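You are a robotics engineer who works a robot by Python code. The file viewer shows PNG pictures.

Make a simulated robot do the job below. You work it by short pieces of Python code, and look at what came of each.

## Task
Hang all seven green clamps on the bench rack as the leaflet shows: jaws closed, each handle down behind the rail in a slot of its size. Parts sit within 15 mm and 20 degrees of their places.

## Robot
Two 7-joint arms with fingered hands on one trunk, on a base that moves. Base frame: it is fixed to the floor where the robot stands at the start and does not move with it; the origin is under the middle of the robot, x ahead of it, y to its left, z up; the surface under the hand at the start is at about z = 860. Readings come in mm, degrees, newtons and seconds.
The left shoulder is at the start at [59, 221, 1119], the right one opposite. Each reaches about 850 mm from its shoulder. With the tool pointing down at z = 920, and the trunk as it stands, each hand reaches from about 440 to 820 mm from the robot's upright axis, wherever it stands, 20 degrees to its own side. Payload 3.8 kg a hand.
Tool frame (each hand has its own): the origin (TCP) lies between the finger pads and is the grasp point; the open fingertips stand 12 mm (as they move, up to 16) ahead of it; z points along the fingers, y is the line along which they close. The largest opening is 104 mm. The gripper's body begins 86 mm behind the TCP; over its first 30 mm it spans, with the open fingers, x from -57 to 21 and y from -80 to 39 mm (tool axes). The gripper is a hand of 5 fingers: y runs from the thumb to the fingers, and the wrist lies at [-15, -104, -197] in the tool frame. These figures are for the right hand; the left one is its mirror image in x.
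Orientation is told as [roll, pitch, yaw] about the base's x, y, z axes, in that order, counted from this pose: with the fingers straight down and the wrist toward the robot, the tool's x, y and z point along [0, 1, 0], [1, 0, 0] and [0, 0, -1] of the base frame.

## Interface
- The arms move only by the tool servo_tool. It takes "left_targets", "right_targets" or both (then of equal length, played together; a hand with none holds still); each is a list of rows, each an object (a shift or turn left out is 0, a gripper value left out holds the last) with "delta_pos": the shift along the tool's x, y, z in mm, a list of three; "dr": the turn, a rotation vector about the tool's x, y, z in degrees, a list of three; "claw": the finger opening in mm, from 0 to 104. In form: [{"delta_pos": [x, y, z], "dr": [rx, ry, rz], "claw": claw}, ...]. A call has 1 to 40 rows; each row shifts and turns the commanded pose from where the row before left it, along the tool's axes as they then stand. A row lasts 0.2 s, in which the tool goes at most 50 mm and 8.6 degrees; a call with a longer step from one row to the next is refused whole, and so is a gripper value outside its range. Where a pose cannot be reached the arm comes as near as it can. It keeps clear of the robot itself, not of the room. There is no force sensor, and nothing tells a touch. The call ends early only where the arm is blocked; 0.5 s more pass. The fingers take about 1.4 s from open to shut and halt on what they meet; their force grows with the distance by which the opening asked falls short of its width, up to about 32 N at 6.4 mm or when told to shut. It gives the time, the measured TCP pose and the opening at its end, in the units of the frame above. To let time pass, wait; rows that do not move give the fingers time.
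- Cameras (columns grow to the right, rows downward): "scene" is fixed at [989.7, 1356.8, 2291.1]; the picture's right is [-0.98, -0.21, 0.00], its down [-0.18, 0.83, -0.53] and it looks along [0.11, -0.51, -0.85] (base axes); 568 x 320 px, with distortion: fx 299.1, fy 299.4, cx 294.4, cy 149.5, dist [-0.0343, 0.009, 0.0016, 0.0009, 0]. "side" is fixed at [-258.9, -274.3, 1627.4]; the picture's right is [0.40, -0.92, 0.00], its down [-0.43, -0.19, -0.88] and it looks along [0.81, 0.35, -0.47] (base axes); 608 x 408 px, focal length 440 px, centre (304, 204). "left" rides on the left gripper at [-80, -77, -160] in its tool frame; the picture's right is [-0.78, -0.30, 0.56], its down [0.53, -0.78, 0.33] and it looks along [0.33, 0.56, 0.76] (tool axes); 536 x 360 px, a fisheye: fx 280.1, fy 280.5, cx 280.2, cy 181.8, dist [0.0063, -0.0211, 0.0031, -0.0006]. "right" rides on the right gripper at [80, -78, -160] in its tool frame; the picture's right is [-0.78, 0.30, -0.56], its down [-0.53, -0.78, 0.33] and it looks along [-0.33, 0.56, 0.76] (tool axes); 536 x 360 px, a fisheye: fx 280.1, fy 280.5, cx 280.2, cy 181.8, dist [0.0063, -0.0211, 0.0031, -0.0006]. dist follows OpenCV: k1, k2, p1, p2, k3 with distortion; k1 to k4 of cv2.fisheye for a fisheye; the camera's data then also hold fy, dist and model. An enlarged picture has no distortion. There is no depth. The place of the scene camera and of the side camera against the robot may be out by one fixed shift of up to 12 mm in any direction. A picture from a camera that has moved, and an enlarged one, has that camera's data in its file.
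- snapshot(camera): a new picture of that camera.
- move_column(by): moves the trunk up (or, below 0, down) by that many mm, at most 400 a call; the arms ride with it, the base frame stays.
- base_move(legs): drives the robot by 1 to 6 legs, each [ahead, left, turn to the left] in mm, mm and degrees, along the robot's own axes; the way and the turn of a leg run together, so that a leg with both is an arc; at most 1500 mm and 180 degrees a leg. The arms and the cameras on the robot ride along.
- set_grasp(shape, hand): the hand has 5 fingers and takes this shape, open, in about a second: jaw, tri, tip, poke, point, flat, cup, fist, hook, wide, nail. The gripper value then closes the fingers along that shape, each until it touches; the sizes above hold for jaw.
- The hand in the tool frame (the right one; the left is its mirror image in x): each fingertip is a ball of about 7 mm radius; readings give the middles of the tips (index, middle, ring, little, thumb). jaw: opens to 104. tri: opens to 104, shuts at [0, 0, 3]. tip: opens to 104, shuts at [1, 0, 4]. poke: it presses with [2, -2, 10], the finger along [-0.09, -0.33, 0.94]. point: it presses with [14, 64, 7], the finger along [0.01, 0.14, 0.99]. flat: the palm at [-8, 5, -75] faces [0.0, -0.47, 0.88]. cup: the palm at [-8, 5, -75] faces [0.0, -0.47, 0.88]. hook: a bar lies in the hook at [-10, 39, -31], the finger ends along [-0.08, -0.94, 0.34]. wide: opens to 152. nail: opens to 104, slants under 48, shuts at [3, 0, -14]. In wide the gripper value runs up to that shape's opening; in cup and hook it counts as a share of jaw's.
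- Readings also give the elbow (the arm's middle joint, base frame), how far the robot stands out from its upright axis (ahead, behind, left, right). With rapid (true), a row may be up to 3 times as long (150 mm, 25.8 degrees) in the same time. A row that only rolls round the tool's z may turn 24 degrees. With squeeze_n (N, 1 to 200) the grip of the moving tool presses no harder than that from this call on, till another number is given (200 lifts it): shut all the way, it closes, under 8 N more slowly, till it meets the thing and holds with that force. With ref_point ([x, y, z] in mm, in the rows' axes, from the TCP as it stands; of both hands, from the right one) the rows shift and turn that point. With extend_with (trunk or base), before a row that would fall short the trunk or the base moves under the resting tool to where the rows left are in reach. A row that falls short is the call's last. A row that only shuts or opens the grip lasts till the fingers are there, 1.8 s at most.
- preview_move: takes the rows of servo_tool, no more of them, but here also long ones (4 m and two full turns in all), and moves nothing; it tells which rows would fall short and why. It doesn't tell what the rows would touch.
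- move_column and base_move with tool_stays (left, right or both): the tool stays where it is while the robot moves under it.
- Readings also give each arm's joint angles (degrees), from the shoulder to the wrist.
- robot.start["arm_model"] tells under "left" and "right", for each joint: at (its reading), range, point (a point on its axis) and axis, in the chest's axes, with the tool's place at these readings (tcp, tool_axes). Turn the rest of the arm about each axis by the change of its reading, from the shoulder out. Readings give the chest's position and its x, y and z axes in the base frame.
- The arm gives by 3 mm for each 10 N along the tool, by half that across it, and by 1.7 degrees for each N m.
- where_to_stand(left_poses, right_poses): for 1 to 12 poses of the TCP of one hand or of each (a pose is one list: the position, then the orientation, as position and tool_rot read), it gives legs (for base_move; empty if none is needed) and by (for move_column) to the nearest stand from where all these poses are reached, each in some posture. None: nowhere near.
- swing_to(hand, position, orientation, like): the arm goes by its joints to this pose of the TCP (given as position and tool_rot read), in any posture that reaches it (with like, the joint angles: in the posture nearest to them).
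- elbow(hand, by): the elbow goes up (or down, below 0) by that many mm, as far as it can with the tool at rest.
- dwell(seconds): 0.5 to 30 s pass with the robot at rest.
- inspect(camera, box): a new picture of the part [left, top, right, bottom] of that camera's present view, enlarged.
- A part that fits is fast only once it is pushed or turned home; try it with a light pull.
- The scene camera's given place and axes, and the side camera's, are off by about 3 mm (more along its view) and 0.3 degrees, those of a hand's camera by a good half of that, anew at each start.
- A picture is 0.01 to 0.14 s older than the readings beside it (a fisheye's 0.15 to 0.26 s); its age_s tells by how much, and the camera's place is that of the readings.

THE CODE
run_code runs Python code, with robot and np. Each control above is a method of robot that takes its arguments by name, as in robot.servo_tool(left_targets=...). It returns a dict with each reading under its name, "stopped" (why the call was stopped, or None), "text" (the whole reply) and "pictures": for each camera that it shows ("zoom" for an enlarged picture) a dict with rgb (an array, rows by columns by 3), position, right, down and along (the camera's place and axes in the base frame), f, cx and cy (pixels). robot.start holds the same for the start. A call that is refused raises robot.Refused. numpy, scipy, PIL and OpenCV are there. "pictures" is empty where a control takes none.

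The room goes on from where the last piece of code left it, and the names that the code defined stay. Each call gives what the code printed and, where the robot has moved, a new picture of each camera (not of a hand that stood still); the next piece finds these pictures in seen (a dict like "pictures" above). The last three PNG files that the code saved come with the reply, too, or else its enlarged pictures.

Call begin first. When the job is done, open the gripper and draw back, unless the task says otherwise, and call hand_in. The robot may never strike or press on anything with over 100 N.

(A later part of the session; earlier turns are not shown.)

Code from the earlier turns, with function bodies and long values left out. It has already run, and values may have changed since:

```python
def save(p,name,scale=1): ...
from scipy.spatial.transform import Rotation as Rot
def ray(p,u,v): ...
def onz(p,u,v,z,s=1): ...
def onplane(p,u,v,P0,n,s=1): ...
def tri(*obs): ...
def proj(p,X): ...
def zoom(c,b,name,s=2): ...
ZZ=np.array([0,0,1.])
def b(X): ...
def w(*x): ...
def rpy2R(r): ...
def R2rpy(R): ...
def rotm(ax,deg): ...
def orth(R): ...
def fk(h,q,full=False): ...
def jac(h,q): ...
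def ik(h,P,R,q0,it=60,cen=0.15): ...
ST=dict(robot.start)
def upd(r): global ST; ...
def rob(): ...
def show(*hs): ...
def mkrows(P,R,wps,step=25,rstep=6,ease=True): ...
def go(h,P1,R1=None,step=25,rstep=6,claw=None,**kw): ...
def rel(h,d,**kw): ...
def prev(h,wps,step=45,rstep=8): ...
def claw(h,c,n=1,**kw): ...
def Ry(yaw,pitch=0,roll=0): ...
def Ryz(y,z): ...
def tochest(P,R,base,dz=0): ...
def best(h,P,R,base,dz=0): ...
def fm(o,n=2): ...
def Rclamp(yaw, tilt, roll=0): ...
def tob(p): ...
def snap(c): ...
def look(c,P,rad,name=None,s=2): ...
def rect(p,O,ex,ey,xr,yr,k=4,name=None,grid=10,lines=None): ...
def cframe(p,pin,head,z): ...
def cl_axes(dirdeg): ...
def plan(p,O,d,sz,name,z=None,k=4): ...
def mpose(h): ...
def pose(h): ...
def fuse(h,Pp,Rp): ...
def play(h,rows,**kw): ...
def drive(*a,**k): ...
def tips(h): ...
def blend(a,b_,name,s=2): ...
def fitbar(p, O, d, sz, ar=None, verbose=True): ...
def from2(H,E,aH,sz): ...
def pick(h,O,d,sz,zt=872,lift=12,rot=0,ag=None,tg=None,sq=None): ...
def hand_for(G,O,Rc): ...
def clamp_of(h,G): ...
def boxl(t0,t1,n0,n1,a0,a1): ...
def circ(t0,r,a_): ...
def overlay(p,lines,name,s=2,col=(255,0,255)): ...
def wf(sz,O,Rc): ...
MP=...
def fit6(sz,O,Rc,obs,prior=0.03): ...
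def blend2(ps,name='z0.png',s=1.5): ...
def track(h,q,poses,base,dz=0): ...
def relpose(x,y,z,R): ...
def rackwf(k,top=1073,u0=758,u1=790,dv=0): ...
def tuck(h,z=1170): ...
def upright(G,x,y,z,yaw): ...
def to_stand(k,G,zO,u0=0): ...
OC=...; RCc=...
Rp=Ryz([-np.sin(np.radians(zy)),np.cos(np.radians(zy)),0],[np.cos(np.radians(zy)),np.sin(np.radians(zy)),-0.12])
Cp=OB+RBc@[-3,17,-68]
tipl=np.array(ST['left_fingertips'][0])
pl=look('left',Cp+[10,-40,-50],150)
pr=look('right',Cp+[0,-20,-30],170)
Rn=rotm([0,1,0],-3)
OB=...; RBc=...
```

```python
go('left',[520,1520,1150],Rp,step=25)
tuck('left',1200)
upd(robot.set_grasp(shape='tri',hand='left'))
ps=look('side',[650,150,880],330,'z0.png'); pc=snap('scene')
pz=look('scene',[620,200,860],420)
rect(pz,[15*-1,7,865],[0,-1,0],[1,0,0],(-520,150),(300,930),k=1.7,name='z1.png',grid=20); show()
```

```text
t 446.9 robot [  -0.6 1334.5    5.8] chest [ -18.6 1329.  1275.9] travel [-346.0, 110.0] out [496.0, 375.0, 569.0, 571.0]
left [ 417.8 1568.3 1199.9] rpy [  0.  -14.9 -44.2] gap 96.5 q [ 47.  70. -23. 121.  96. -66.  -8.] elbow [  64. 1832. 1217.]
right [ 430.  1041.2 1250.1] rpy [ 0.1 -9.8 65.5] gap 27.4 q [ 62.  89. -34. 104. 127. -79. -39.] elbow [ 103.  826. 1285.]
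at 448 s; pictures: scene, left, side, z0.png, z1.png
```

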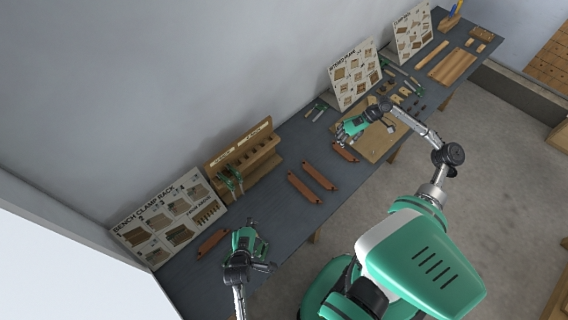

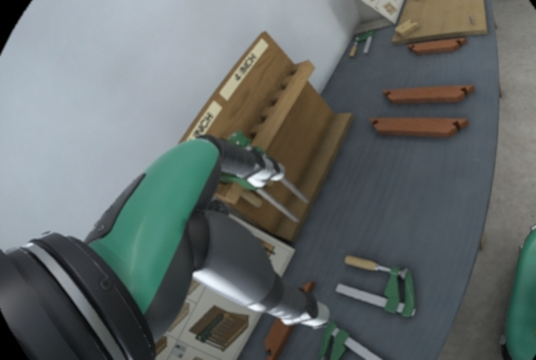

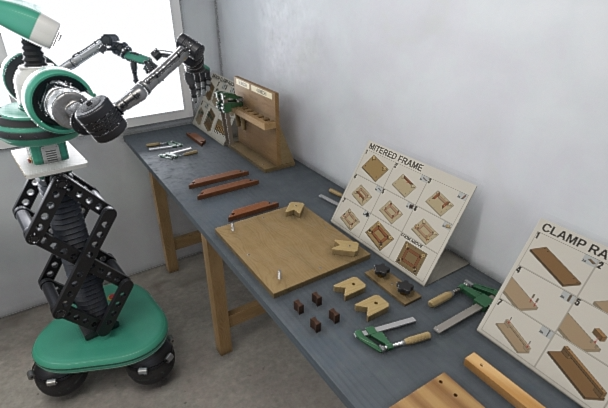

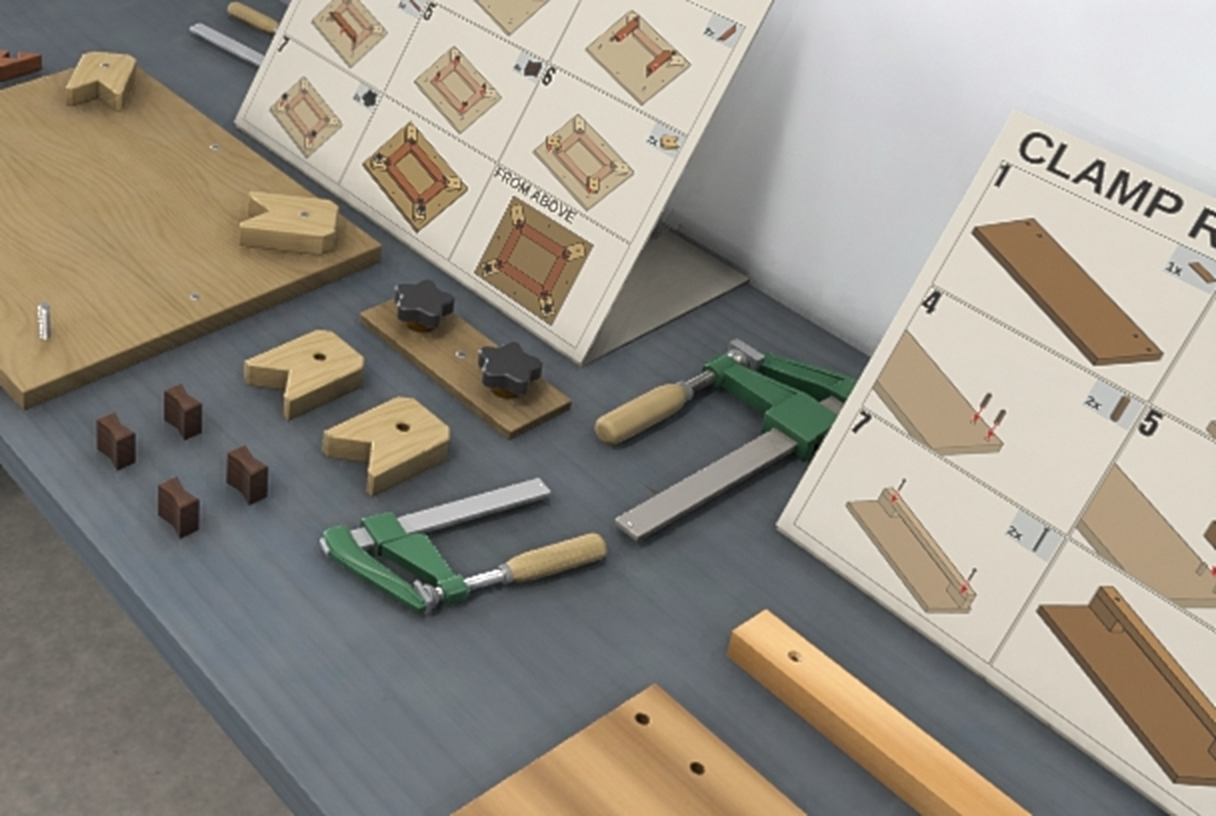

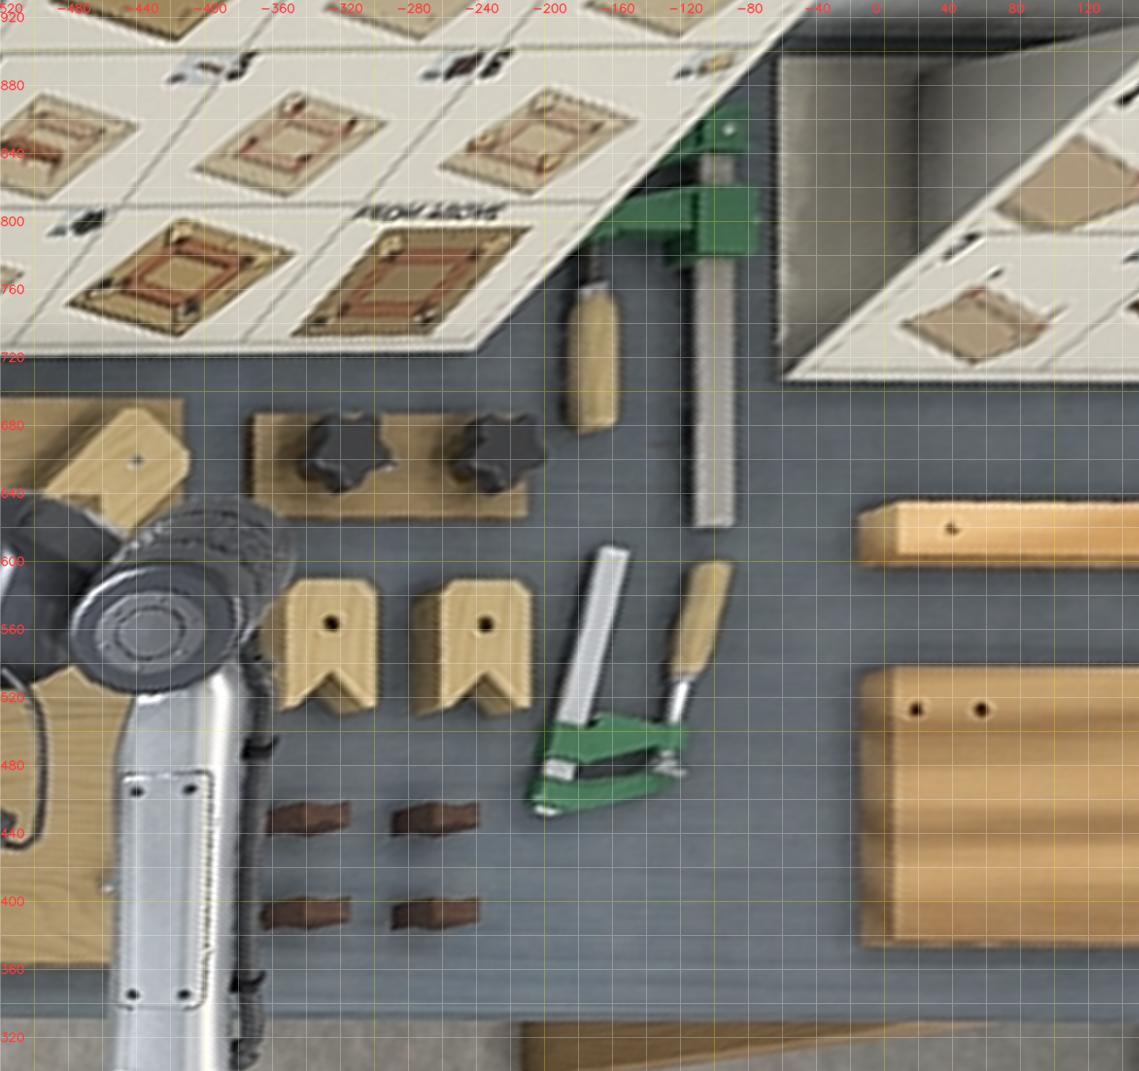

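```python
r=drive(-10,80,0); print(r.get('cut short'),rob())
claw('left',77,n=2); print(tips('left')); claw('left',90,n=2); print(tips('left'))
O4=np.array([452,201,868.5]); d4=166
t,a=cl_axes(d4); PG=O4-53*a+26*t; PG[2]=872; RG=Ryz(rotm(ZZ,12)@t,-ZZ)
go('left',PG+[0,0,200],RG,step=30); go('left',PG+[0,0,100],RG,step=20); upd(robot.dwell(seconds=0.5))
p=look('left',O4-80*a+25*t,110,'z1.png'); plan(p,O4,d4,4,'z0.png',k=5); show('left')
```

```text
None [-5.4 74.7 -0.1]
gap 75.4 idx [-8.2, 44.5, 3.3] mid [9.8, 45.9, 4.0] th [-0.9, -45.7, 3.0]
gap 88.0 idx [-8.9, 51.6, 3.7] mid [8.7, 51.2, 3.8] th [-0.3, -53.4, 2.4]
t 465.4 robot [-5.4 74.6 -0.1] chest [ -24.2   72.2 1274.8] travel [-346.0, 110.0] out [571.0, 377.0, 437.0, 571.0]
left [497.3 163.5 971.7] rpy [  0.   0. -92.] gap 88.0 q [ 54.  32. -50.  81.  86. -80. -58.] elbow [ 232.  430. 1128.]
at 465 s; pictures: scene, right, left, side, z1.png, z0.png
```

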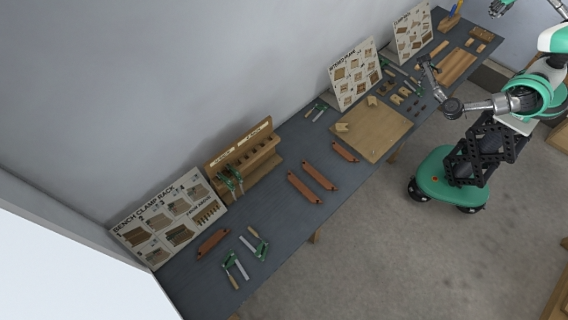

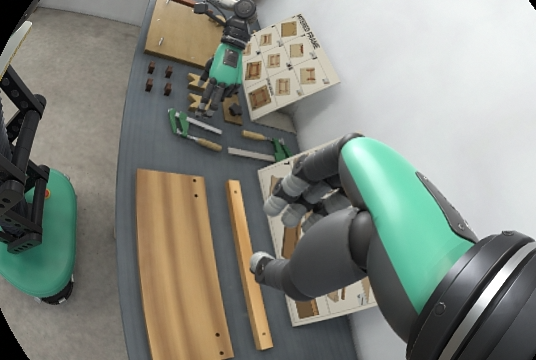

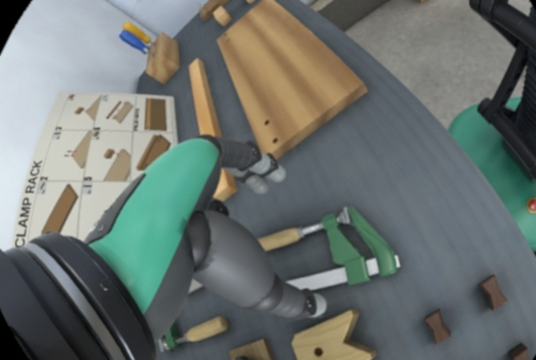

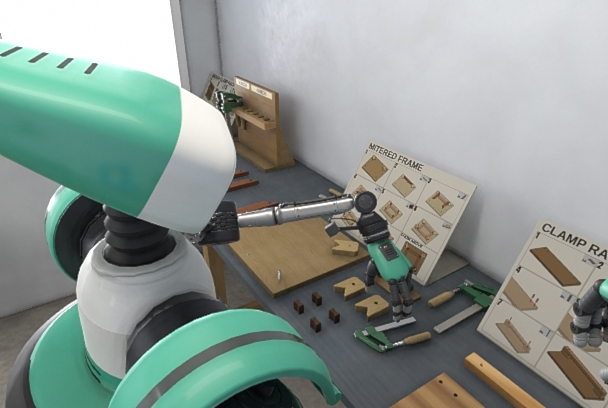

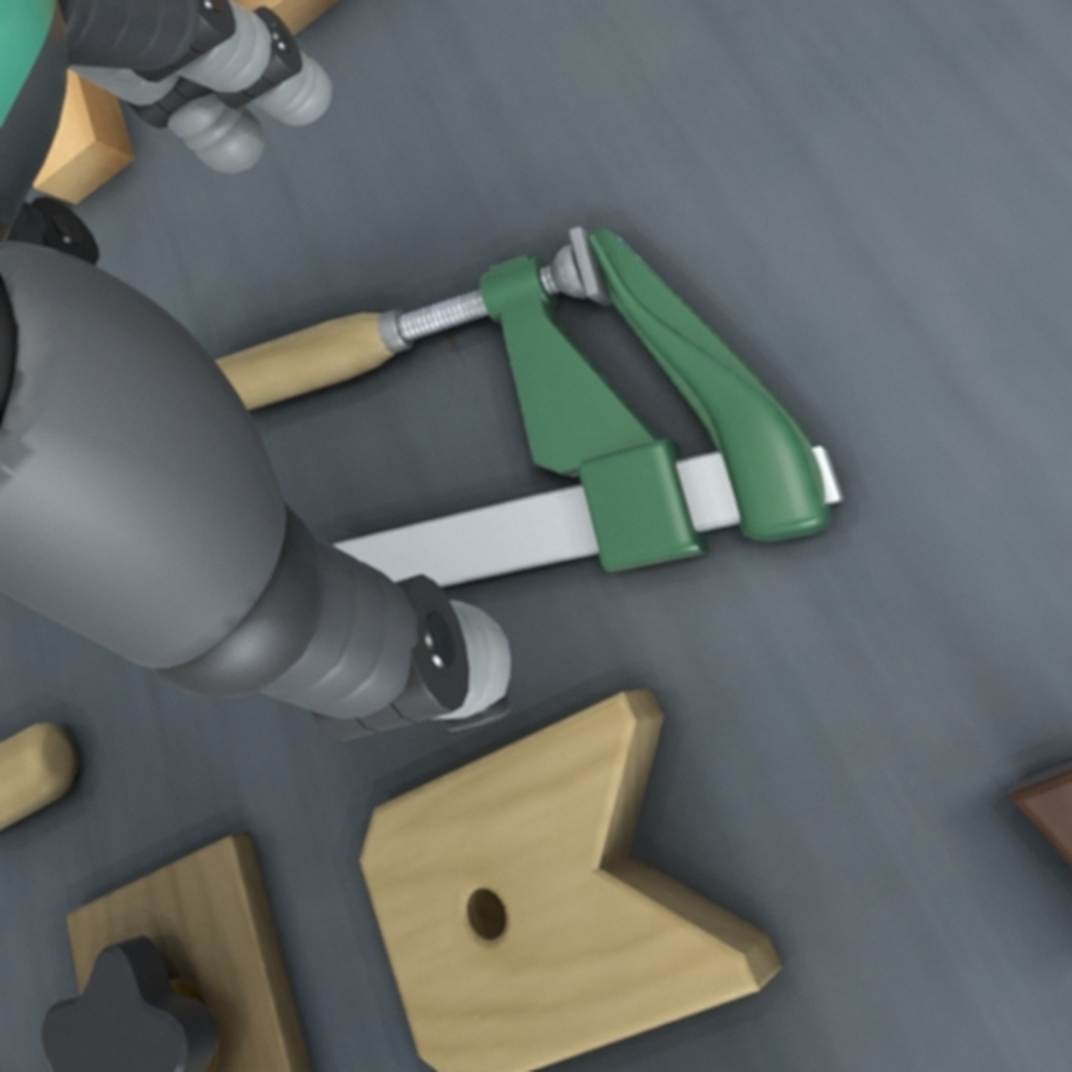

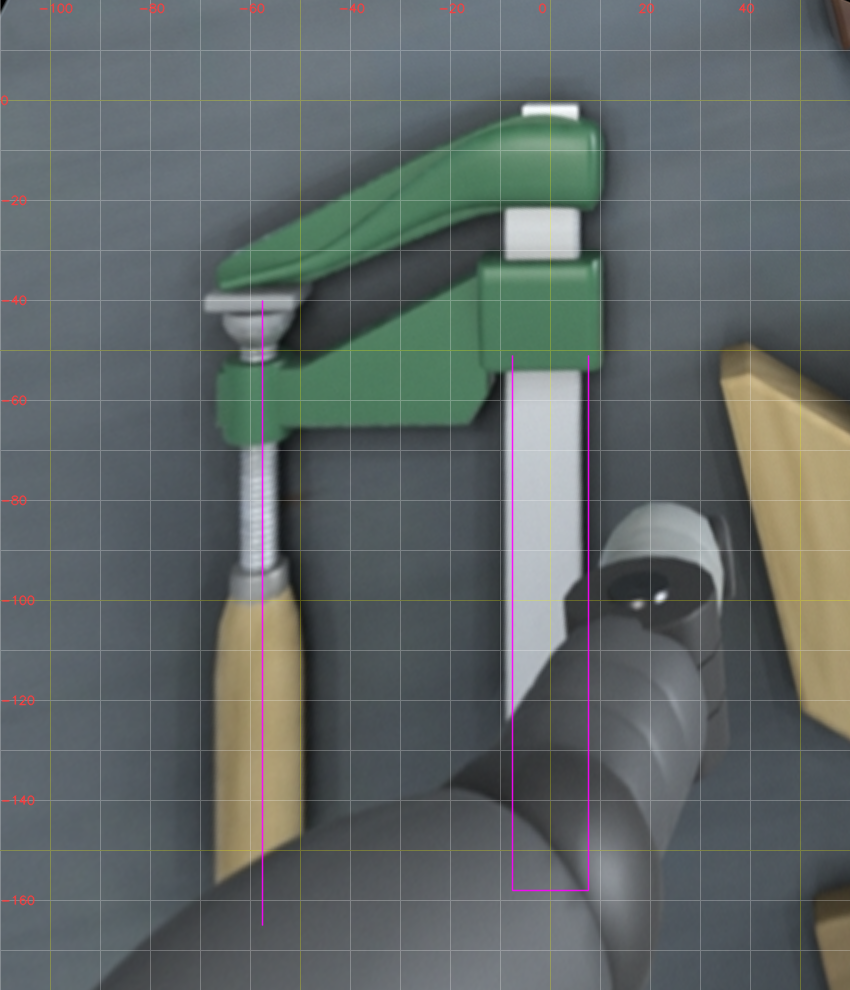

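```python
O4=O4+1.3*t-1*a
claw('left',84,n=2); print(tips('left'))
G,pg=pick('left',O4,d4,4,zt=871.5,rot=12,ag=-55,tg=28.3)
save(pg,'z1.png')
```

```text
gap 83.1 idx [-8.8, 48.9, 3.7] mid [8.7, 48.4, 3.9] th [0.1, -49.7, 3.5]
[0.3 0.3 0.4] gap 83.0 idx [-8.8, 48.9, 3.7] mid [8.7, 48.4, 3.9] th [-0.4, -49.7, 3.5]
gap 64.6 idx [-7.9, 42.6, 4.5] mid [9.2, 42.5, 4.1] th [-0.1, -41.2, 3.1]
gap 63.0 idx [-7.9, 43.7, 3.8] mid [9.2, 41.5, 3.7] th [-0.1, -41.2, 3.1]
at 474 s; pictures: scene, left, side, z0.png, z1.png
```

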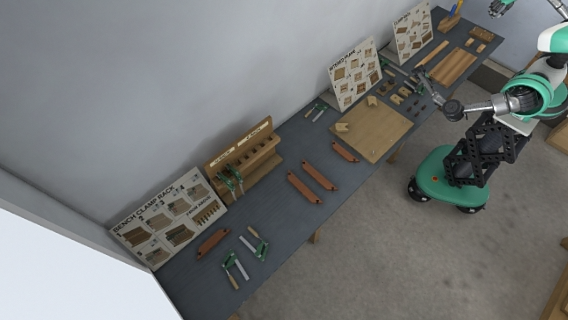

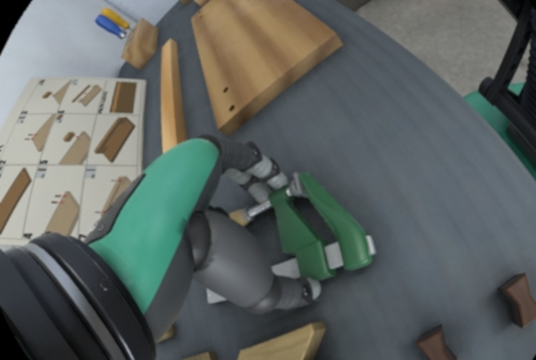

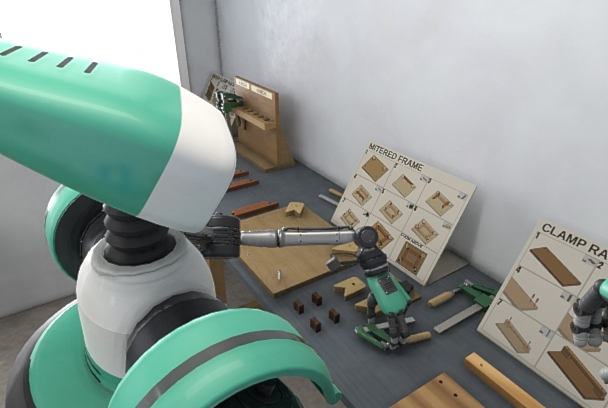

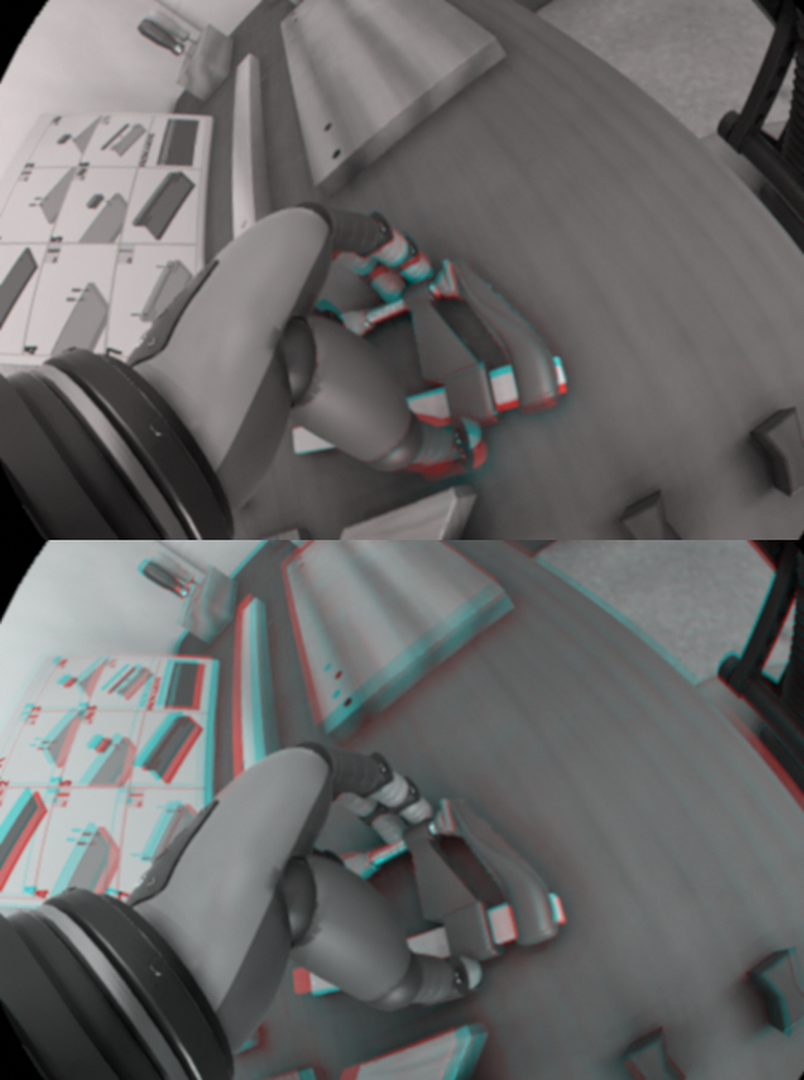

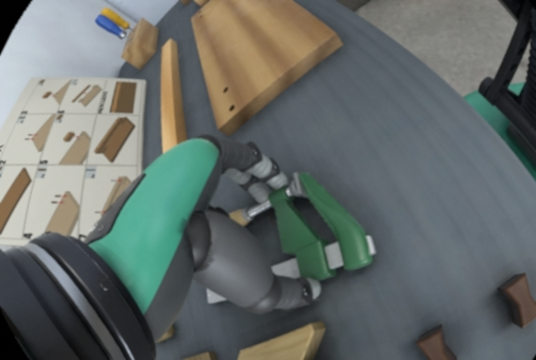

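```python
Oc,Rcc=clamp_of('left',G)
pl=look('left',Oc+Rcc@[25,0,-70],90); pr=look('right',Oc+Rcc@[25,0,-70],110)
overlay(pl,wf(4,Oc,Rcc),'z0.png'); overlay(pr,wf(4,Oc,Rcc),'z1.png')
```

```text
at 474 s; pictures: z0.png, z1.png
```

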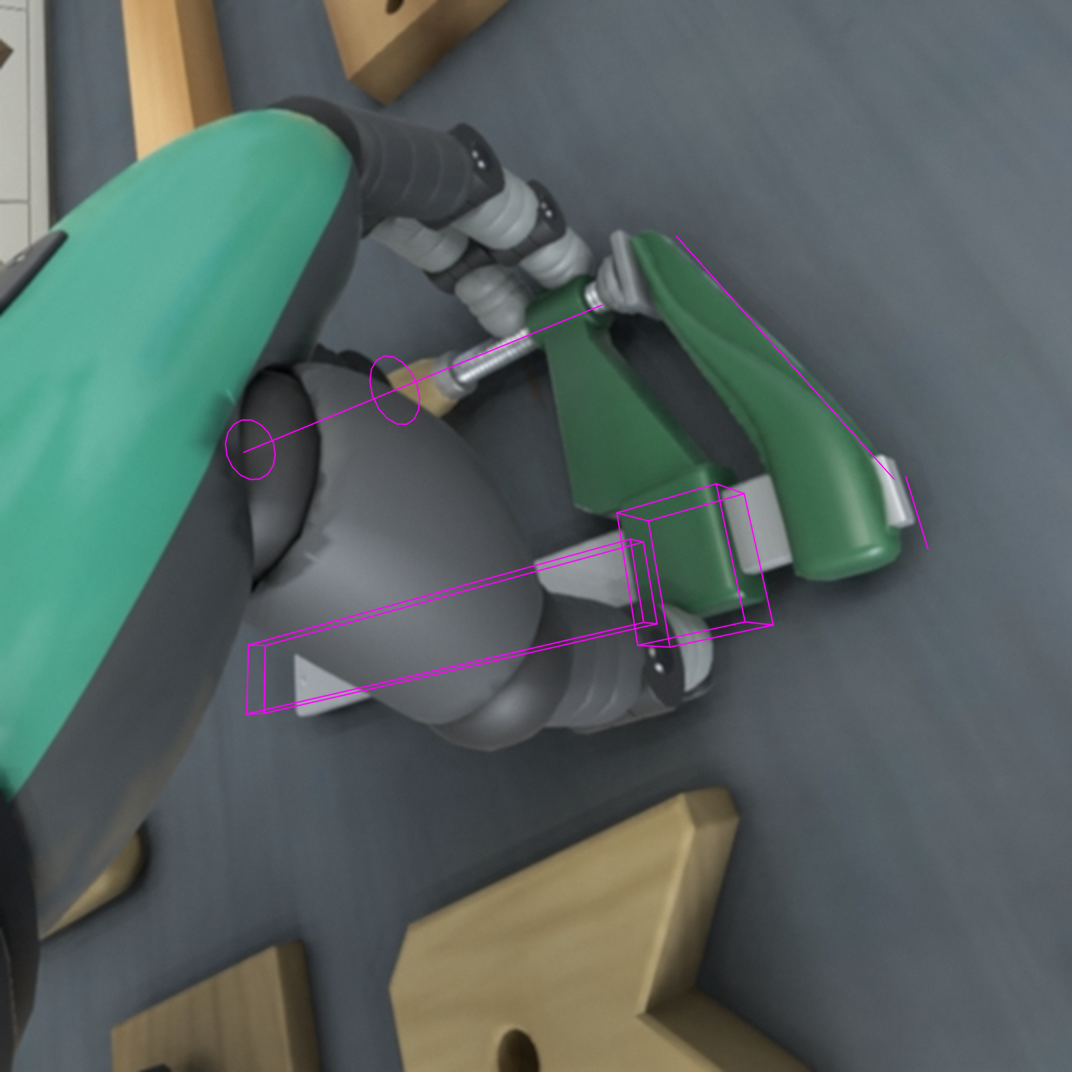

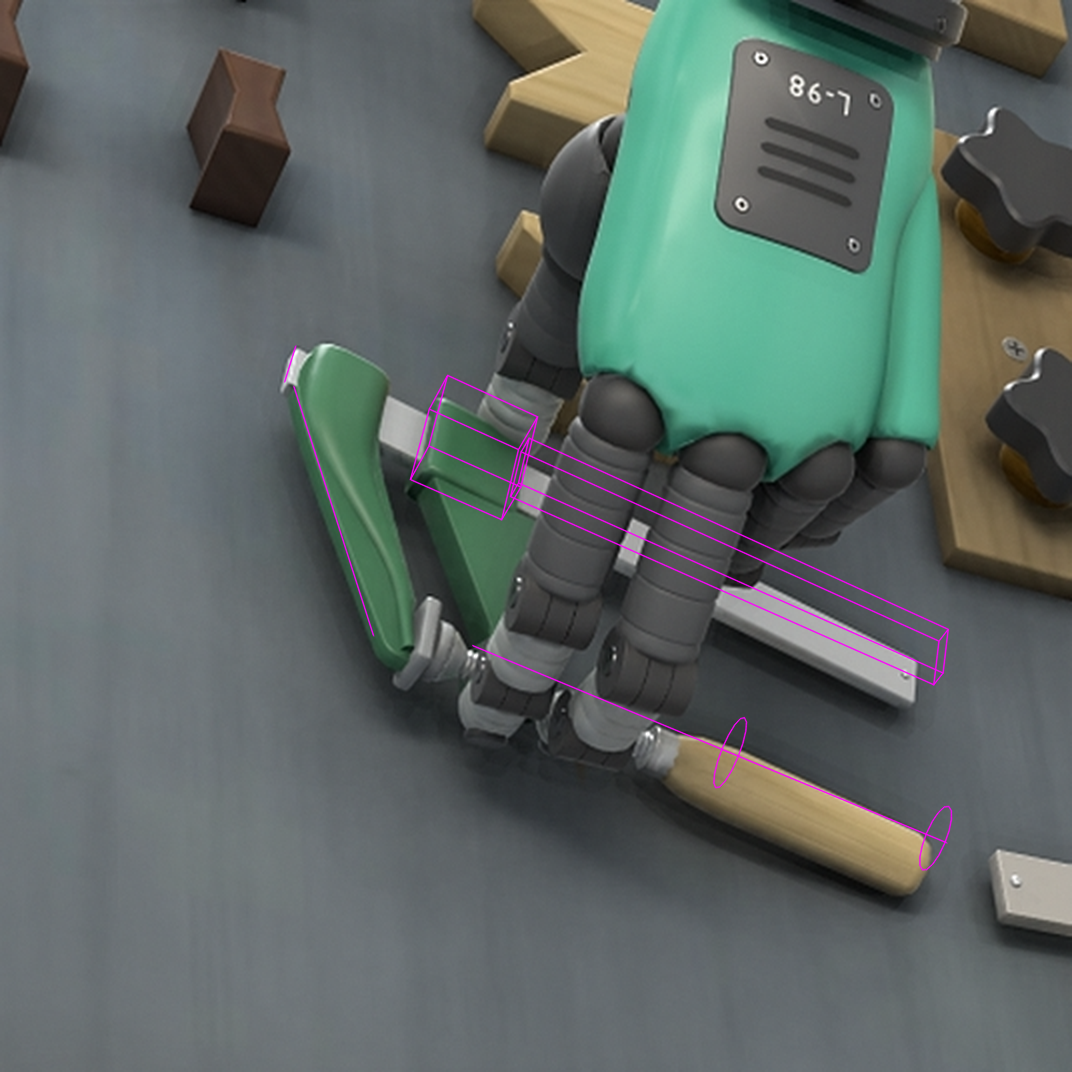

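```python
MP[4].update({'top':(0,0,0),'pin+':(0,3,-154),'pin-':(0,-3,-154),'fer':(57.5,0,-95.5),'pad':(57.5,0,-39),'hend':(57.5,0,-164),'hc':(57.5,0,-160)})
obs=[(pl,'top',900,490),(pl,'pin+',303,679),(pl,'fer',455,375),(pl,'pad',626,272),(pr,'top',290,370),(pr,'pin+',905,675),(pr,'fer',658,750),(pr,'hend',920,868),(pr,'pad',418,643)]
O1,R1=fit6(4,Oc,Rcc,obs,prior=0.01)
print('rel rot (t,n,a)',np.degrees(Rot.from_matrix(Rcc.T@R1).as_rotvec()))
for nm in ('top','pin+','hend','pad'): print(nm,O1+R1@MP[4][nm])
P,R=pose('left')
for i in (0,1,4): print(i,R1.T@(P+R@ST['left_fingertips'][i]-O1), (P+R@ST['left_fingertips'][i])[2])
```

```text
O [451.2 194.9 882.8] rpy [  84.1   -1.2 -102.1] res [1.1 0.6 0.6 2.7 0.6 0.7 0.9 0.5 1.8]
rel rot (t,n,a) [-5.9  1.9  1.3]
top [451.2 194.9 882.8]
pin+ [601.3 162.6 869.9]
hend [598.7 104.3 867.1]
pad [477.1 130.5 880.1]
0 [ 69.2   1.9 -54.5] 880.5782967621328
1 [ 64.    3.8 -70.9] 880.6865221435174
4 [-15.8   3.6 -47.3] 881.1974786756125
at 474 s; pictures: none, as the robot has not moved
```

```python
rel('left',[0,0,-12.5],step=3); claw('left',72,n=2); claw('left',84,n=3)
P,R=pose('left'); print(P)
go('left',P+[0,0,60],R,step=8); upd(robot.dwell(seconds=0.5))
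t,a=cl_axes(d4)
pl=look('left',O4-70*a+25*t,100); pr=look('right',O4-70*a+25*t,110)
Rc4=np.stack([t,ZZ,a],1)
overlay(pl,wf(4,O4,Rc4),'z0.png'); overlay(pr,wf(4,O4,Rc4),'z1.png')
```

```text
[499.7 159.5 872.3]
at 481 s; pictures: scene, left, side, z0.png, z1.png
```

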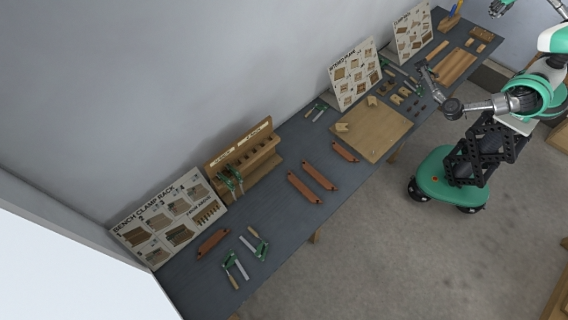

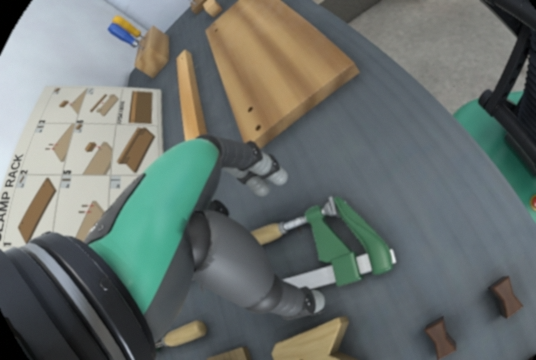

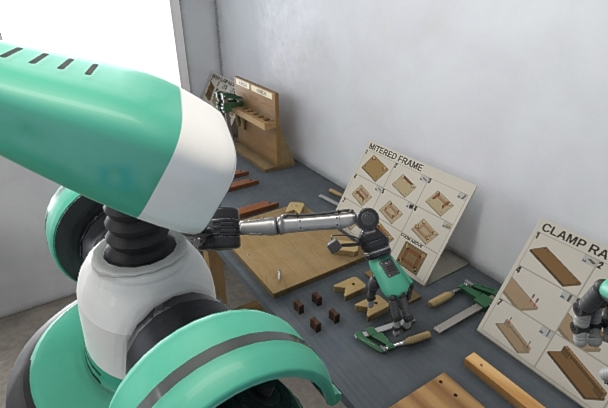

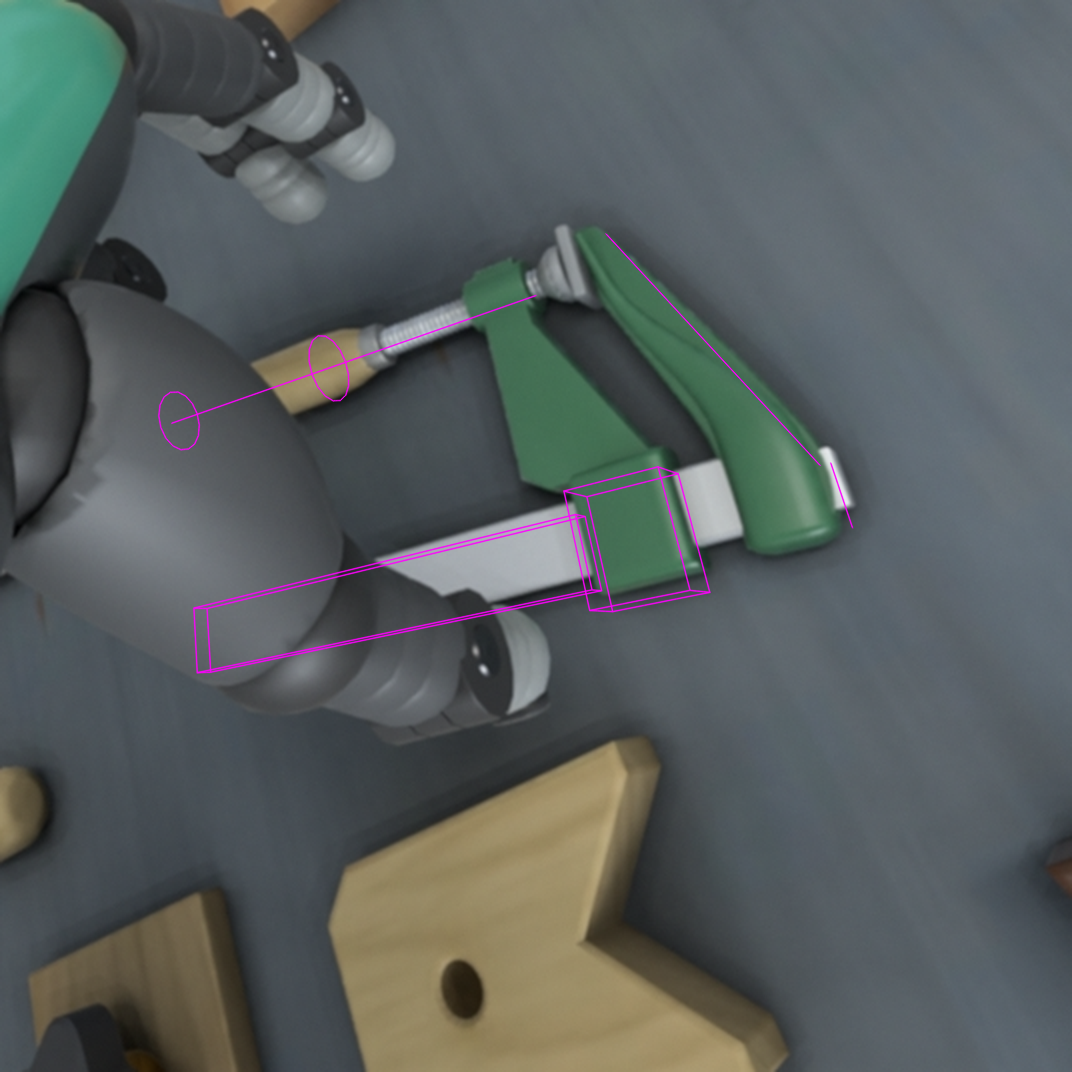

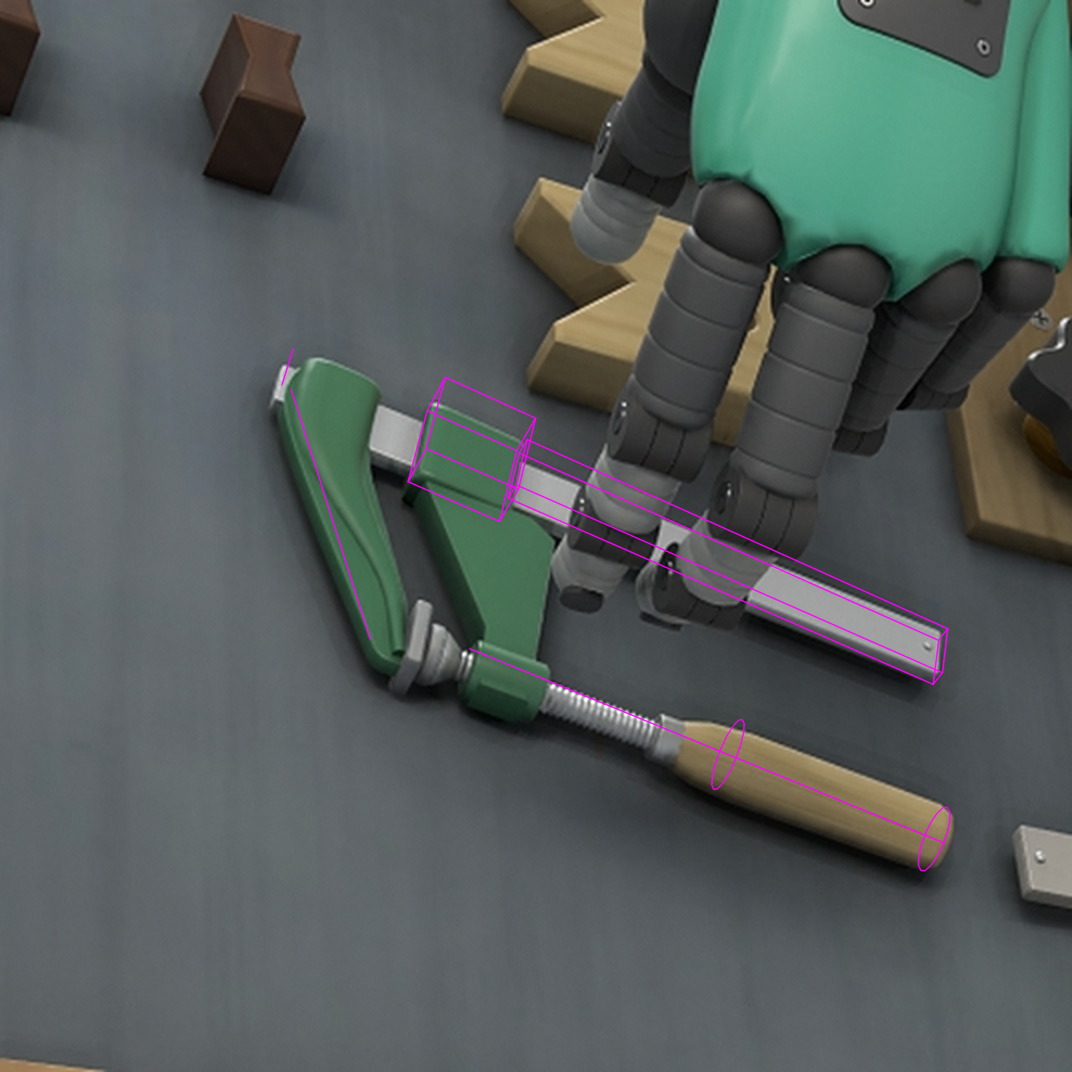

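```python
obs=[(pl,'top',843,478),(pl,'fer',376,346),(pl,'pad',572,266),(pr,'top',278,388),(pr,'pin+',927,645),(pr,'fer',667,738),(pr,'hend',942,840),(pr,'pad',411,646)]
O1,R1=fit6(4,O4,Rc4,obs,prior=0.01)
for nm in ('top','pin+','hend','pad','fer'): print(nm,O1+R1@MP[4][nm])
d4=np.degrees(np.arctan2(R1[1,2],R1[0,2])); O4=O1.copy(); print(d4)
```

```text
O [450.7 195.7 864.8] rpy [  91.1   -1.1 -102.7] res [1.1 0.5 1.4 0.3 0.5 0.3 0.4 0.9]
top [450.7 195.7 864.8]
pin+ [600.8 161.9 870.9]
hend [597.9 103.5 869.2]
pad [476.  131.  866.7]
fer [531.1 118.6 867.8]
167.2819976214956
at 481 s; pictures: none, as the robot has not moved
```

```python
O4[2]=866.5
G,pg=pick('left',O4,d4,4,zt=869.3,rot=15,ag=-57,tg=27,lift=25)
Oc,Rcc=clamp_of('left',G)
pl=look('left',Oc+Rcc@[25,0,-70],90); pr=look('right',Oc+Rcc@[25,0,-70],110)
overlay(pl,wf(4,Oc,Rcc),'z1.png'); overlay(pr,wf(4,Oc,Rcc),'z2.png')
```

```text
[-0.  -0.5  0.5] gap 83.3 idx [-8.9, 48.4, 4.0] mid [7.5, 48.6, 3.2] th [-0.1, -49.3, 2.8]
gap 64.3 idx [-7.8, 44.2, 3.4] mid [8.5, 43.8, 3.0] th [0.3, -40.9, 3.1]
gap 63.9 idx [-7.8, 44.2, 3.4] mid [9.1, 43.6, 3.4] th [0.3, -40.9, 3.1]
at 489 s; pictures: scene, left, side, z0.png, z1.png, z2.png
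```

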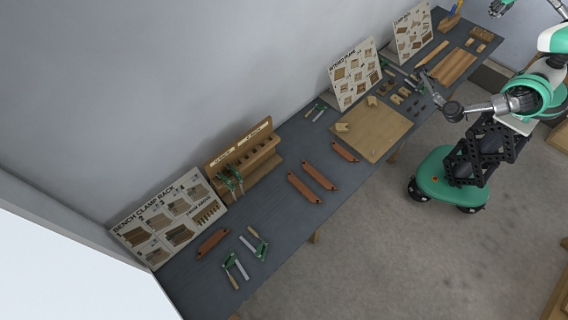

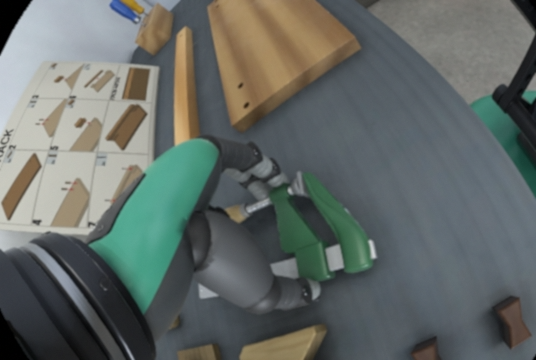

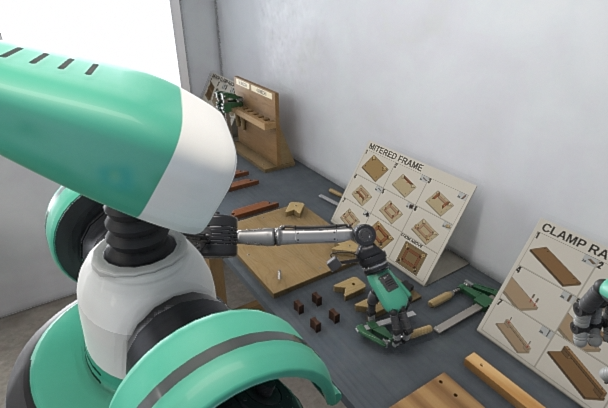

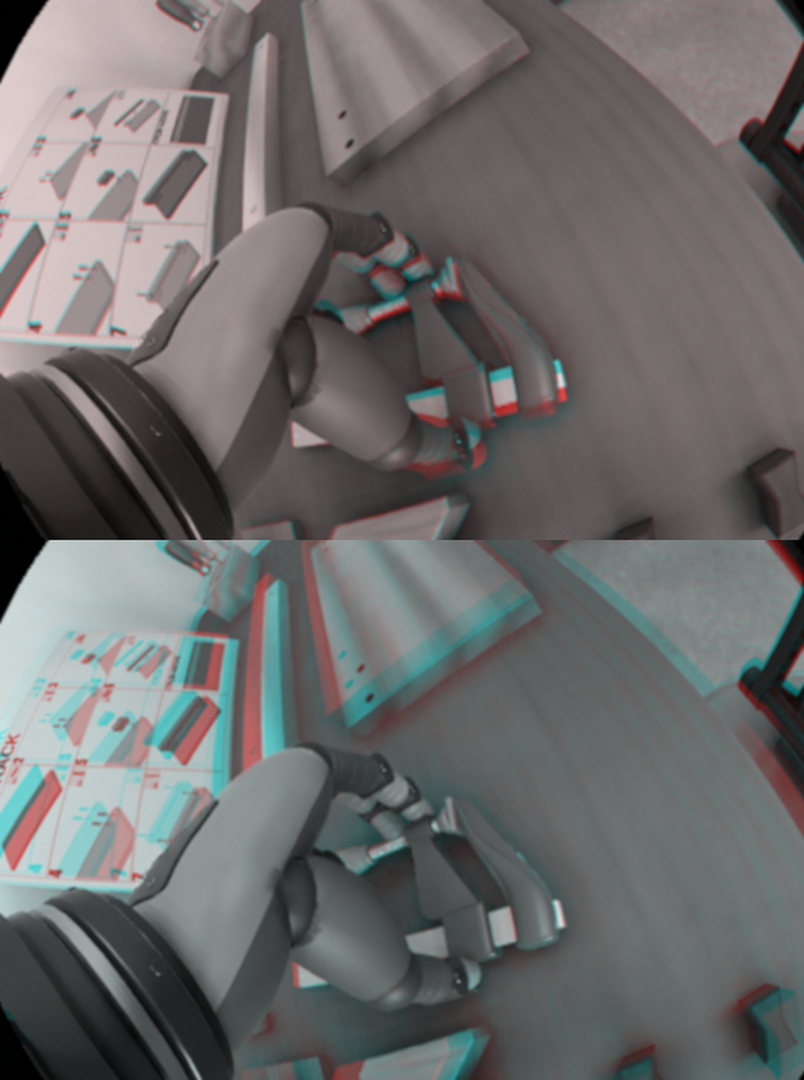

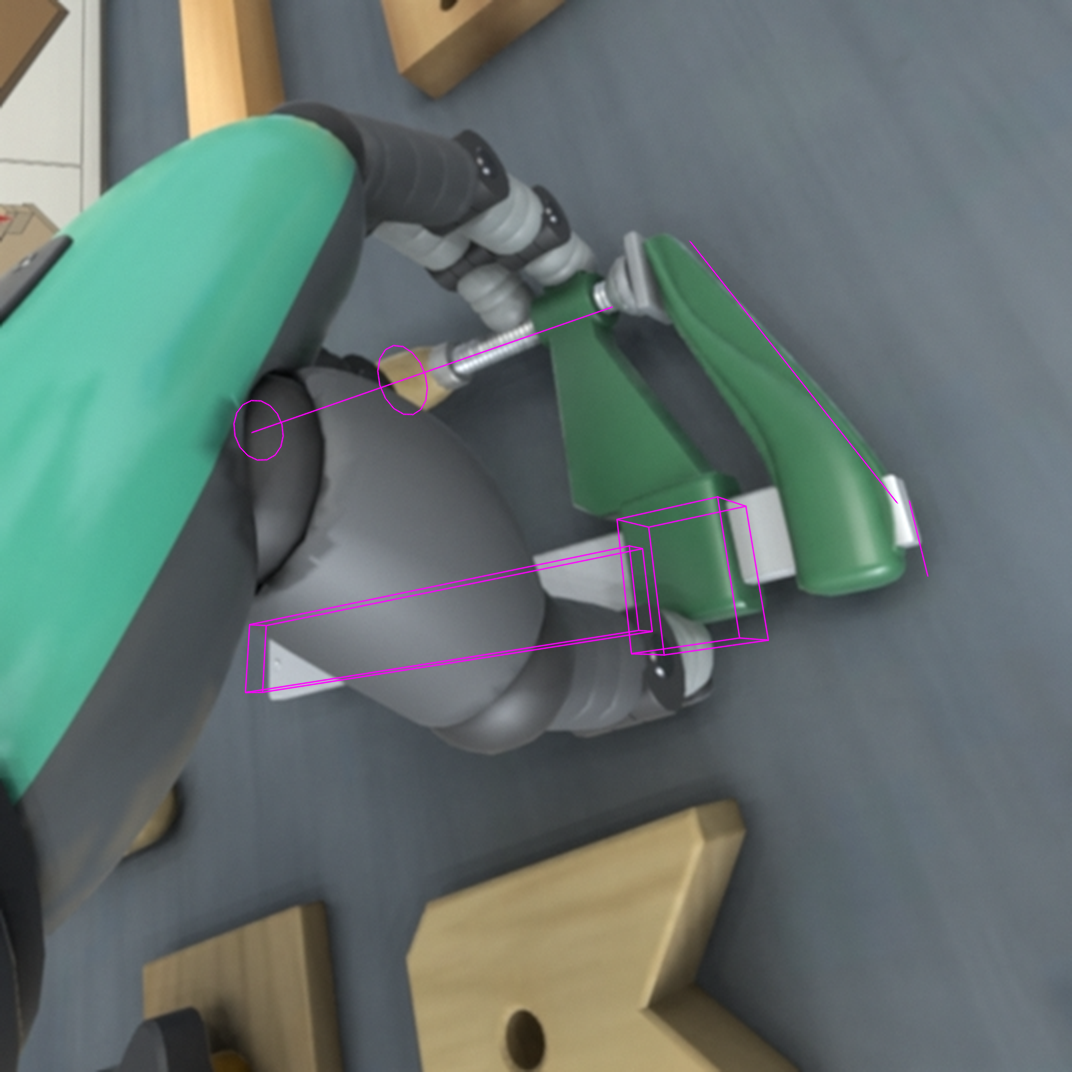

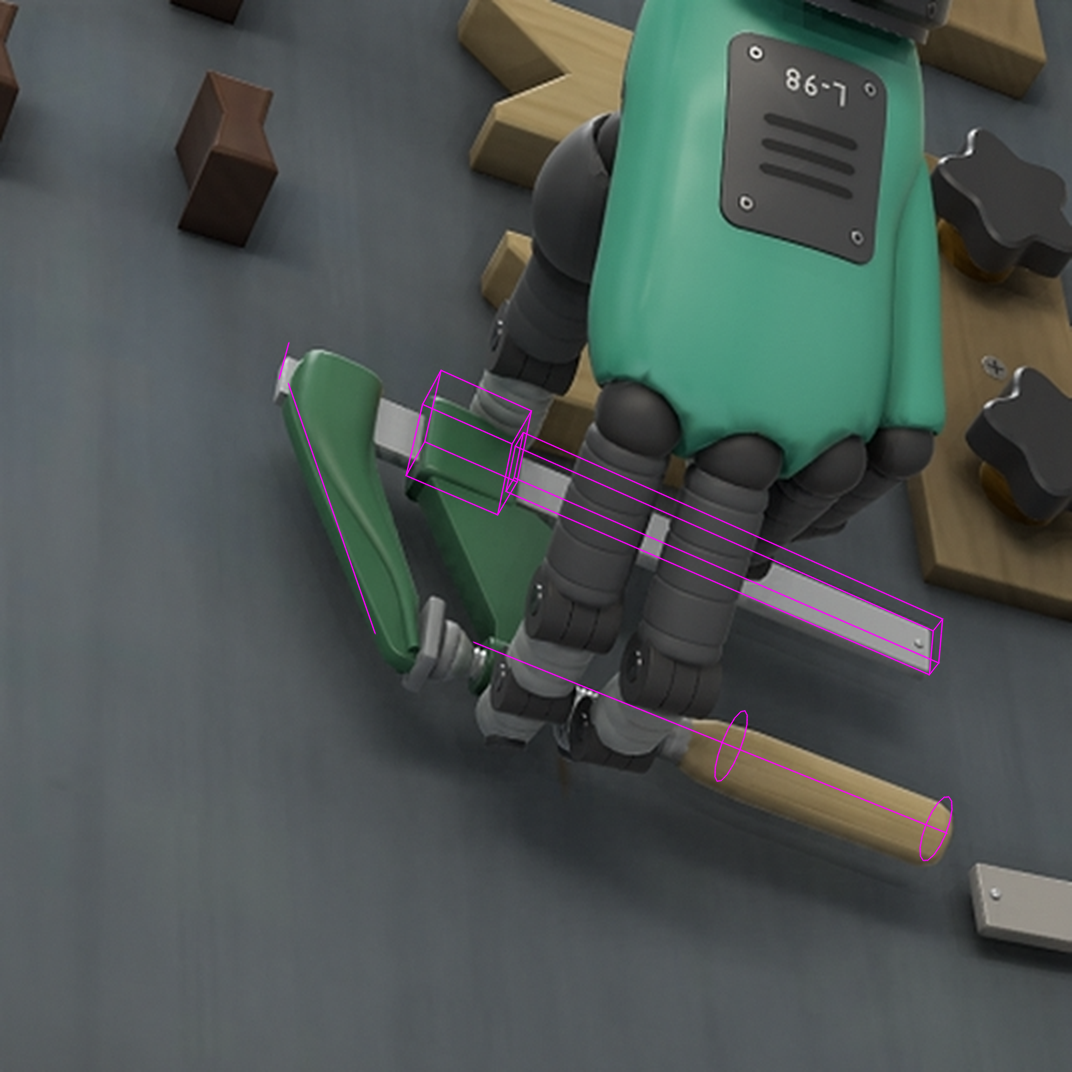

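```python
P,R=pose('left'); go('left',[470,P[1],990],R,step=10); p0=snap('left')
r=drive(-10,880,0); print(r.get('cut short'),rob()); print(tips('left')); p1=snap('left'); blend(p0,p1,'z0.png',1.5)
pz=look('scene',[560,960,860],300); rect(pz,[-15,7,862],[0,-1,0],[1,0,0],(-1260,-700),(300,900),k=1.6,name='z1.png',grid=20); show('left')
```

```text
None [-15.5 880.    0.9]
gap 64.1 idx [-7.8, 42.3, 4.4] mid [7.9, 43.4, 3.7] th [0.1, -40.8, 3.3]
t 496.9 robot [-15.5 880.    0.9] chest [ -35.6  877.6 1274.8] travel [-346.0, 111.0] out [538.0, 377.0, 456.0, 572.0]
left [456.8 964.6 988.8] rpy [  0.2   0.2 -87.1] gap 64.1 q [ 52.  37. -50.  92.  85. -77. -48.] elbow [ 202. 1256. 1127.]
at 497 s; pictures: scene, right, left, side, z0.png, z1.png
```

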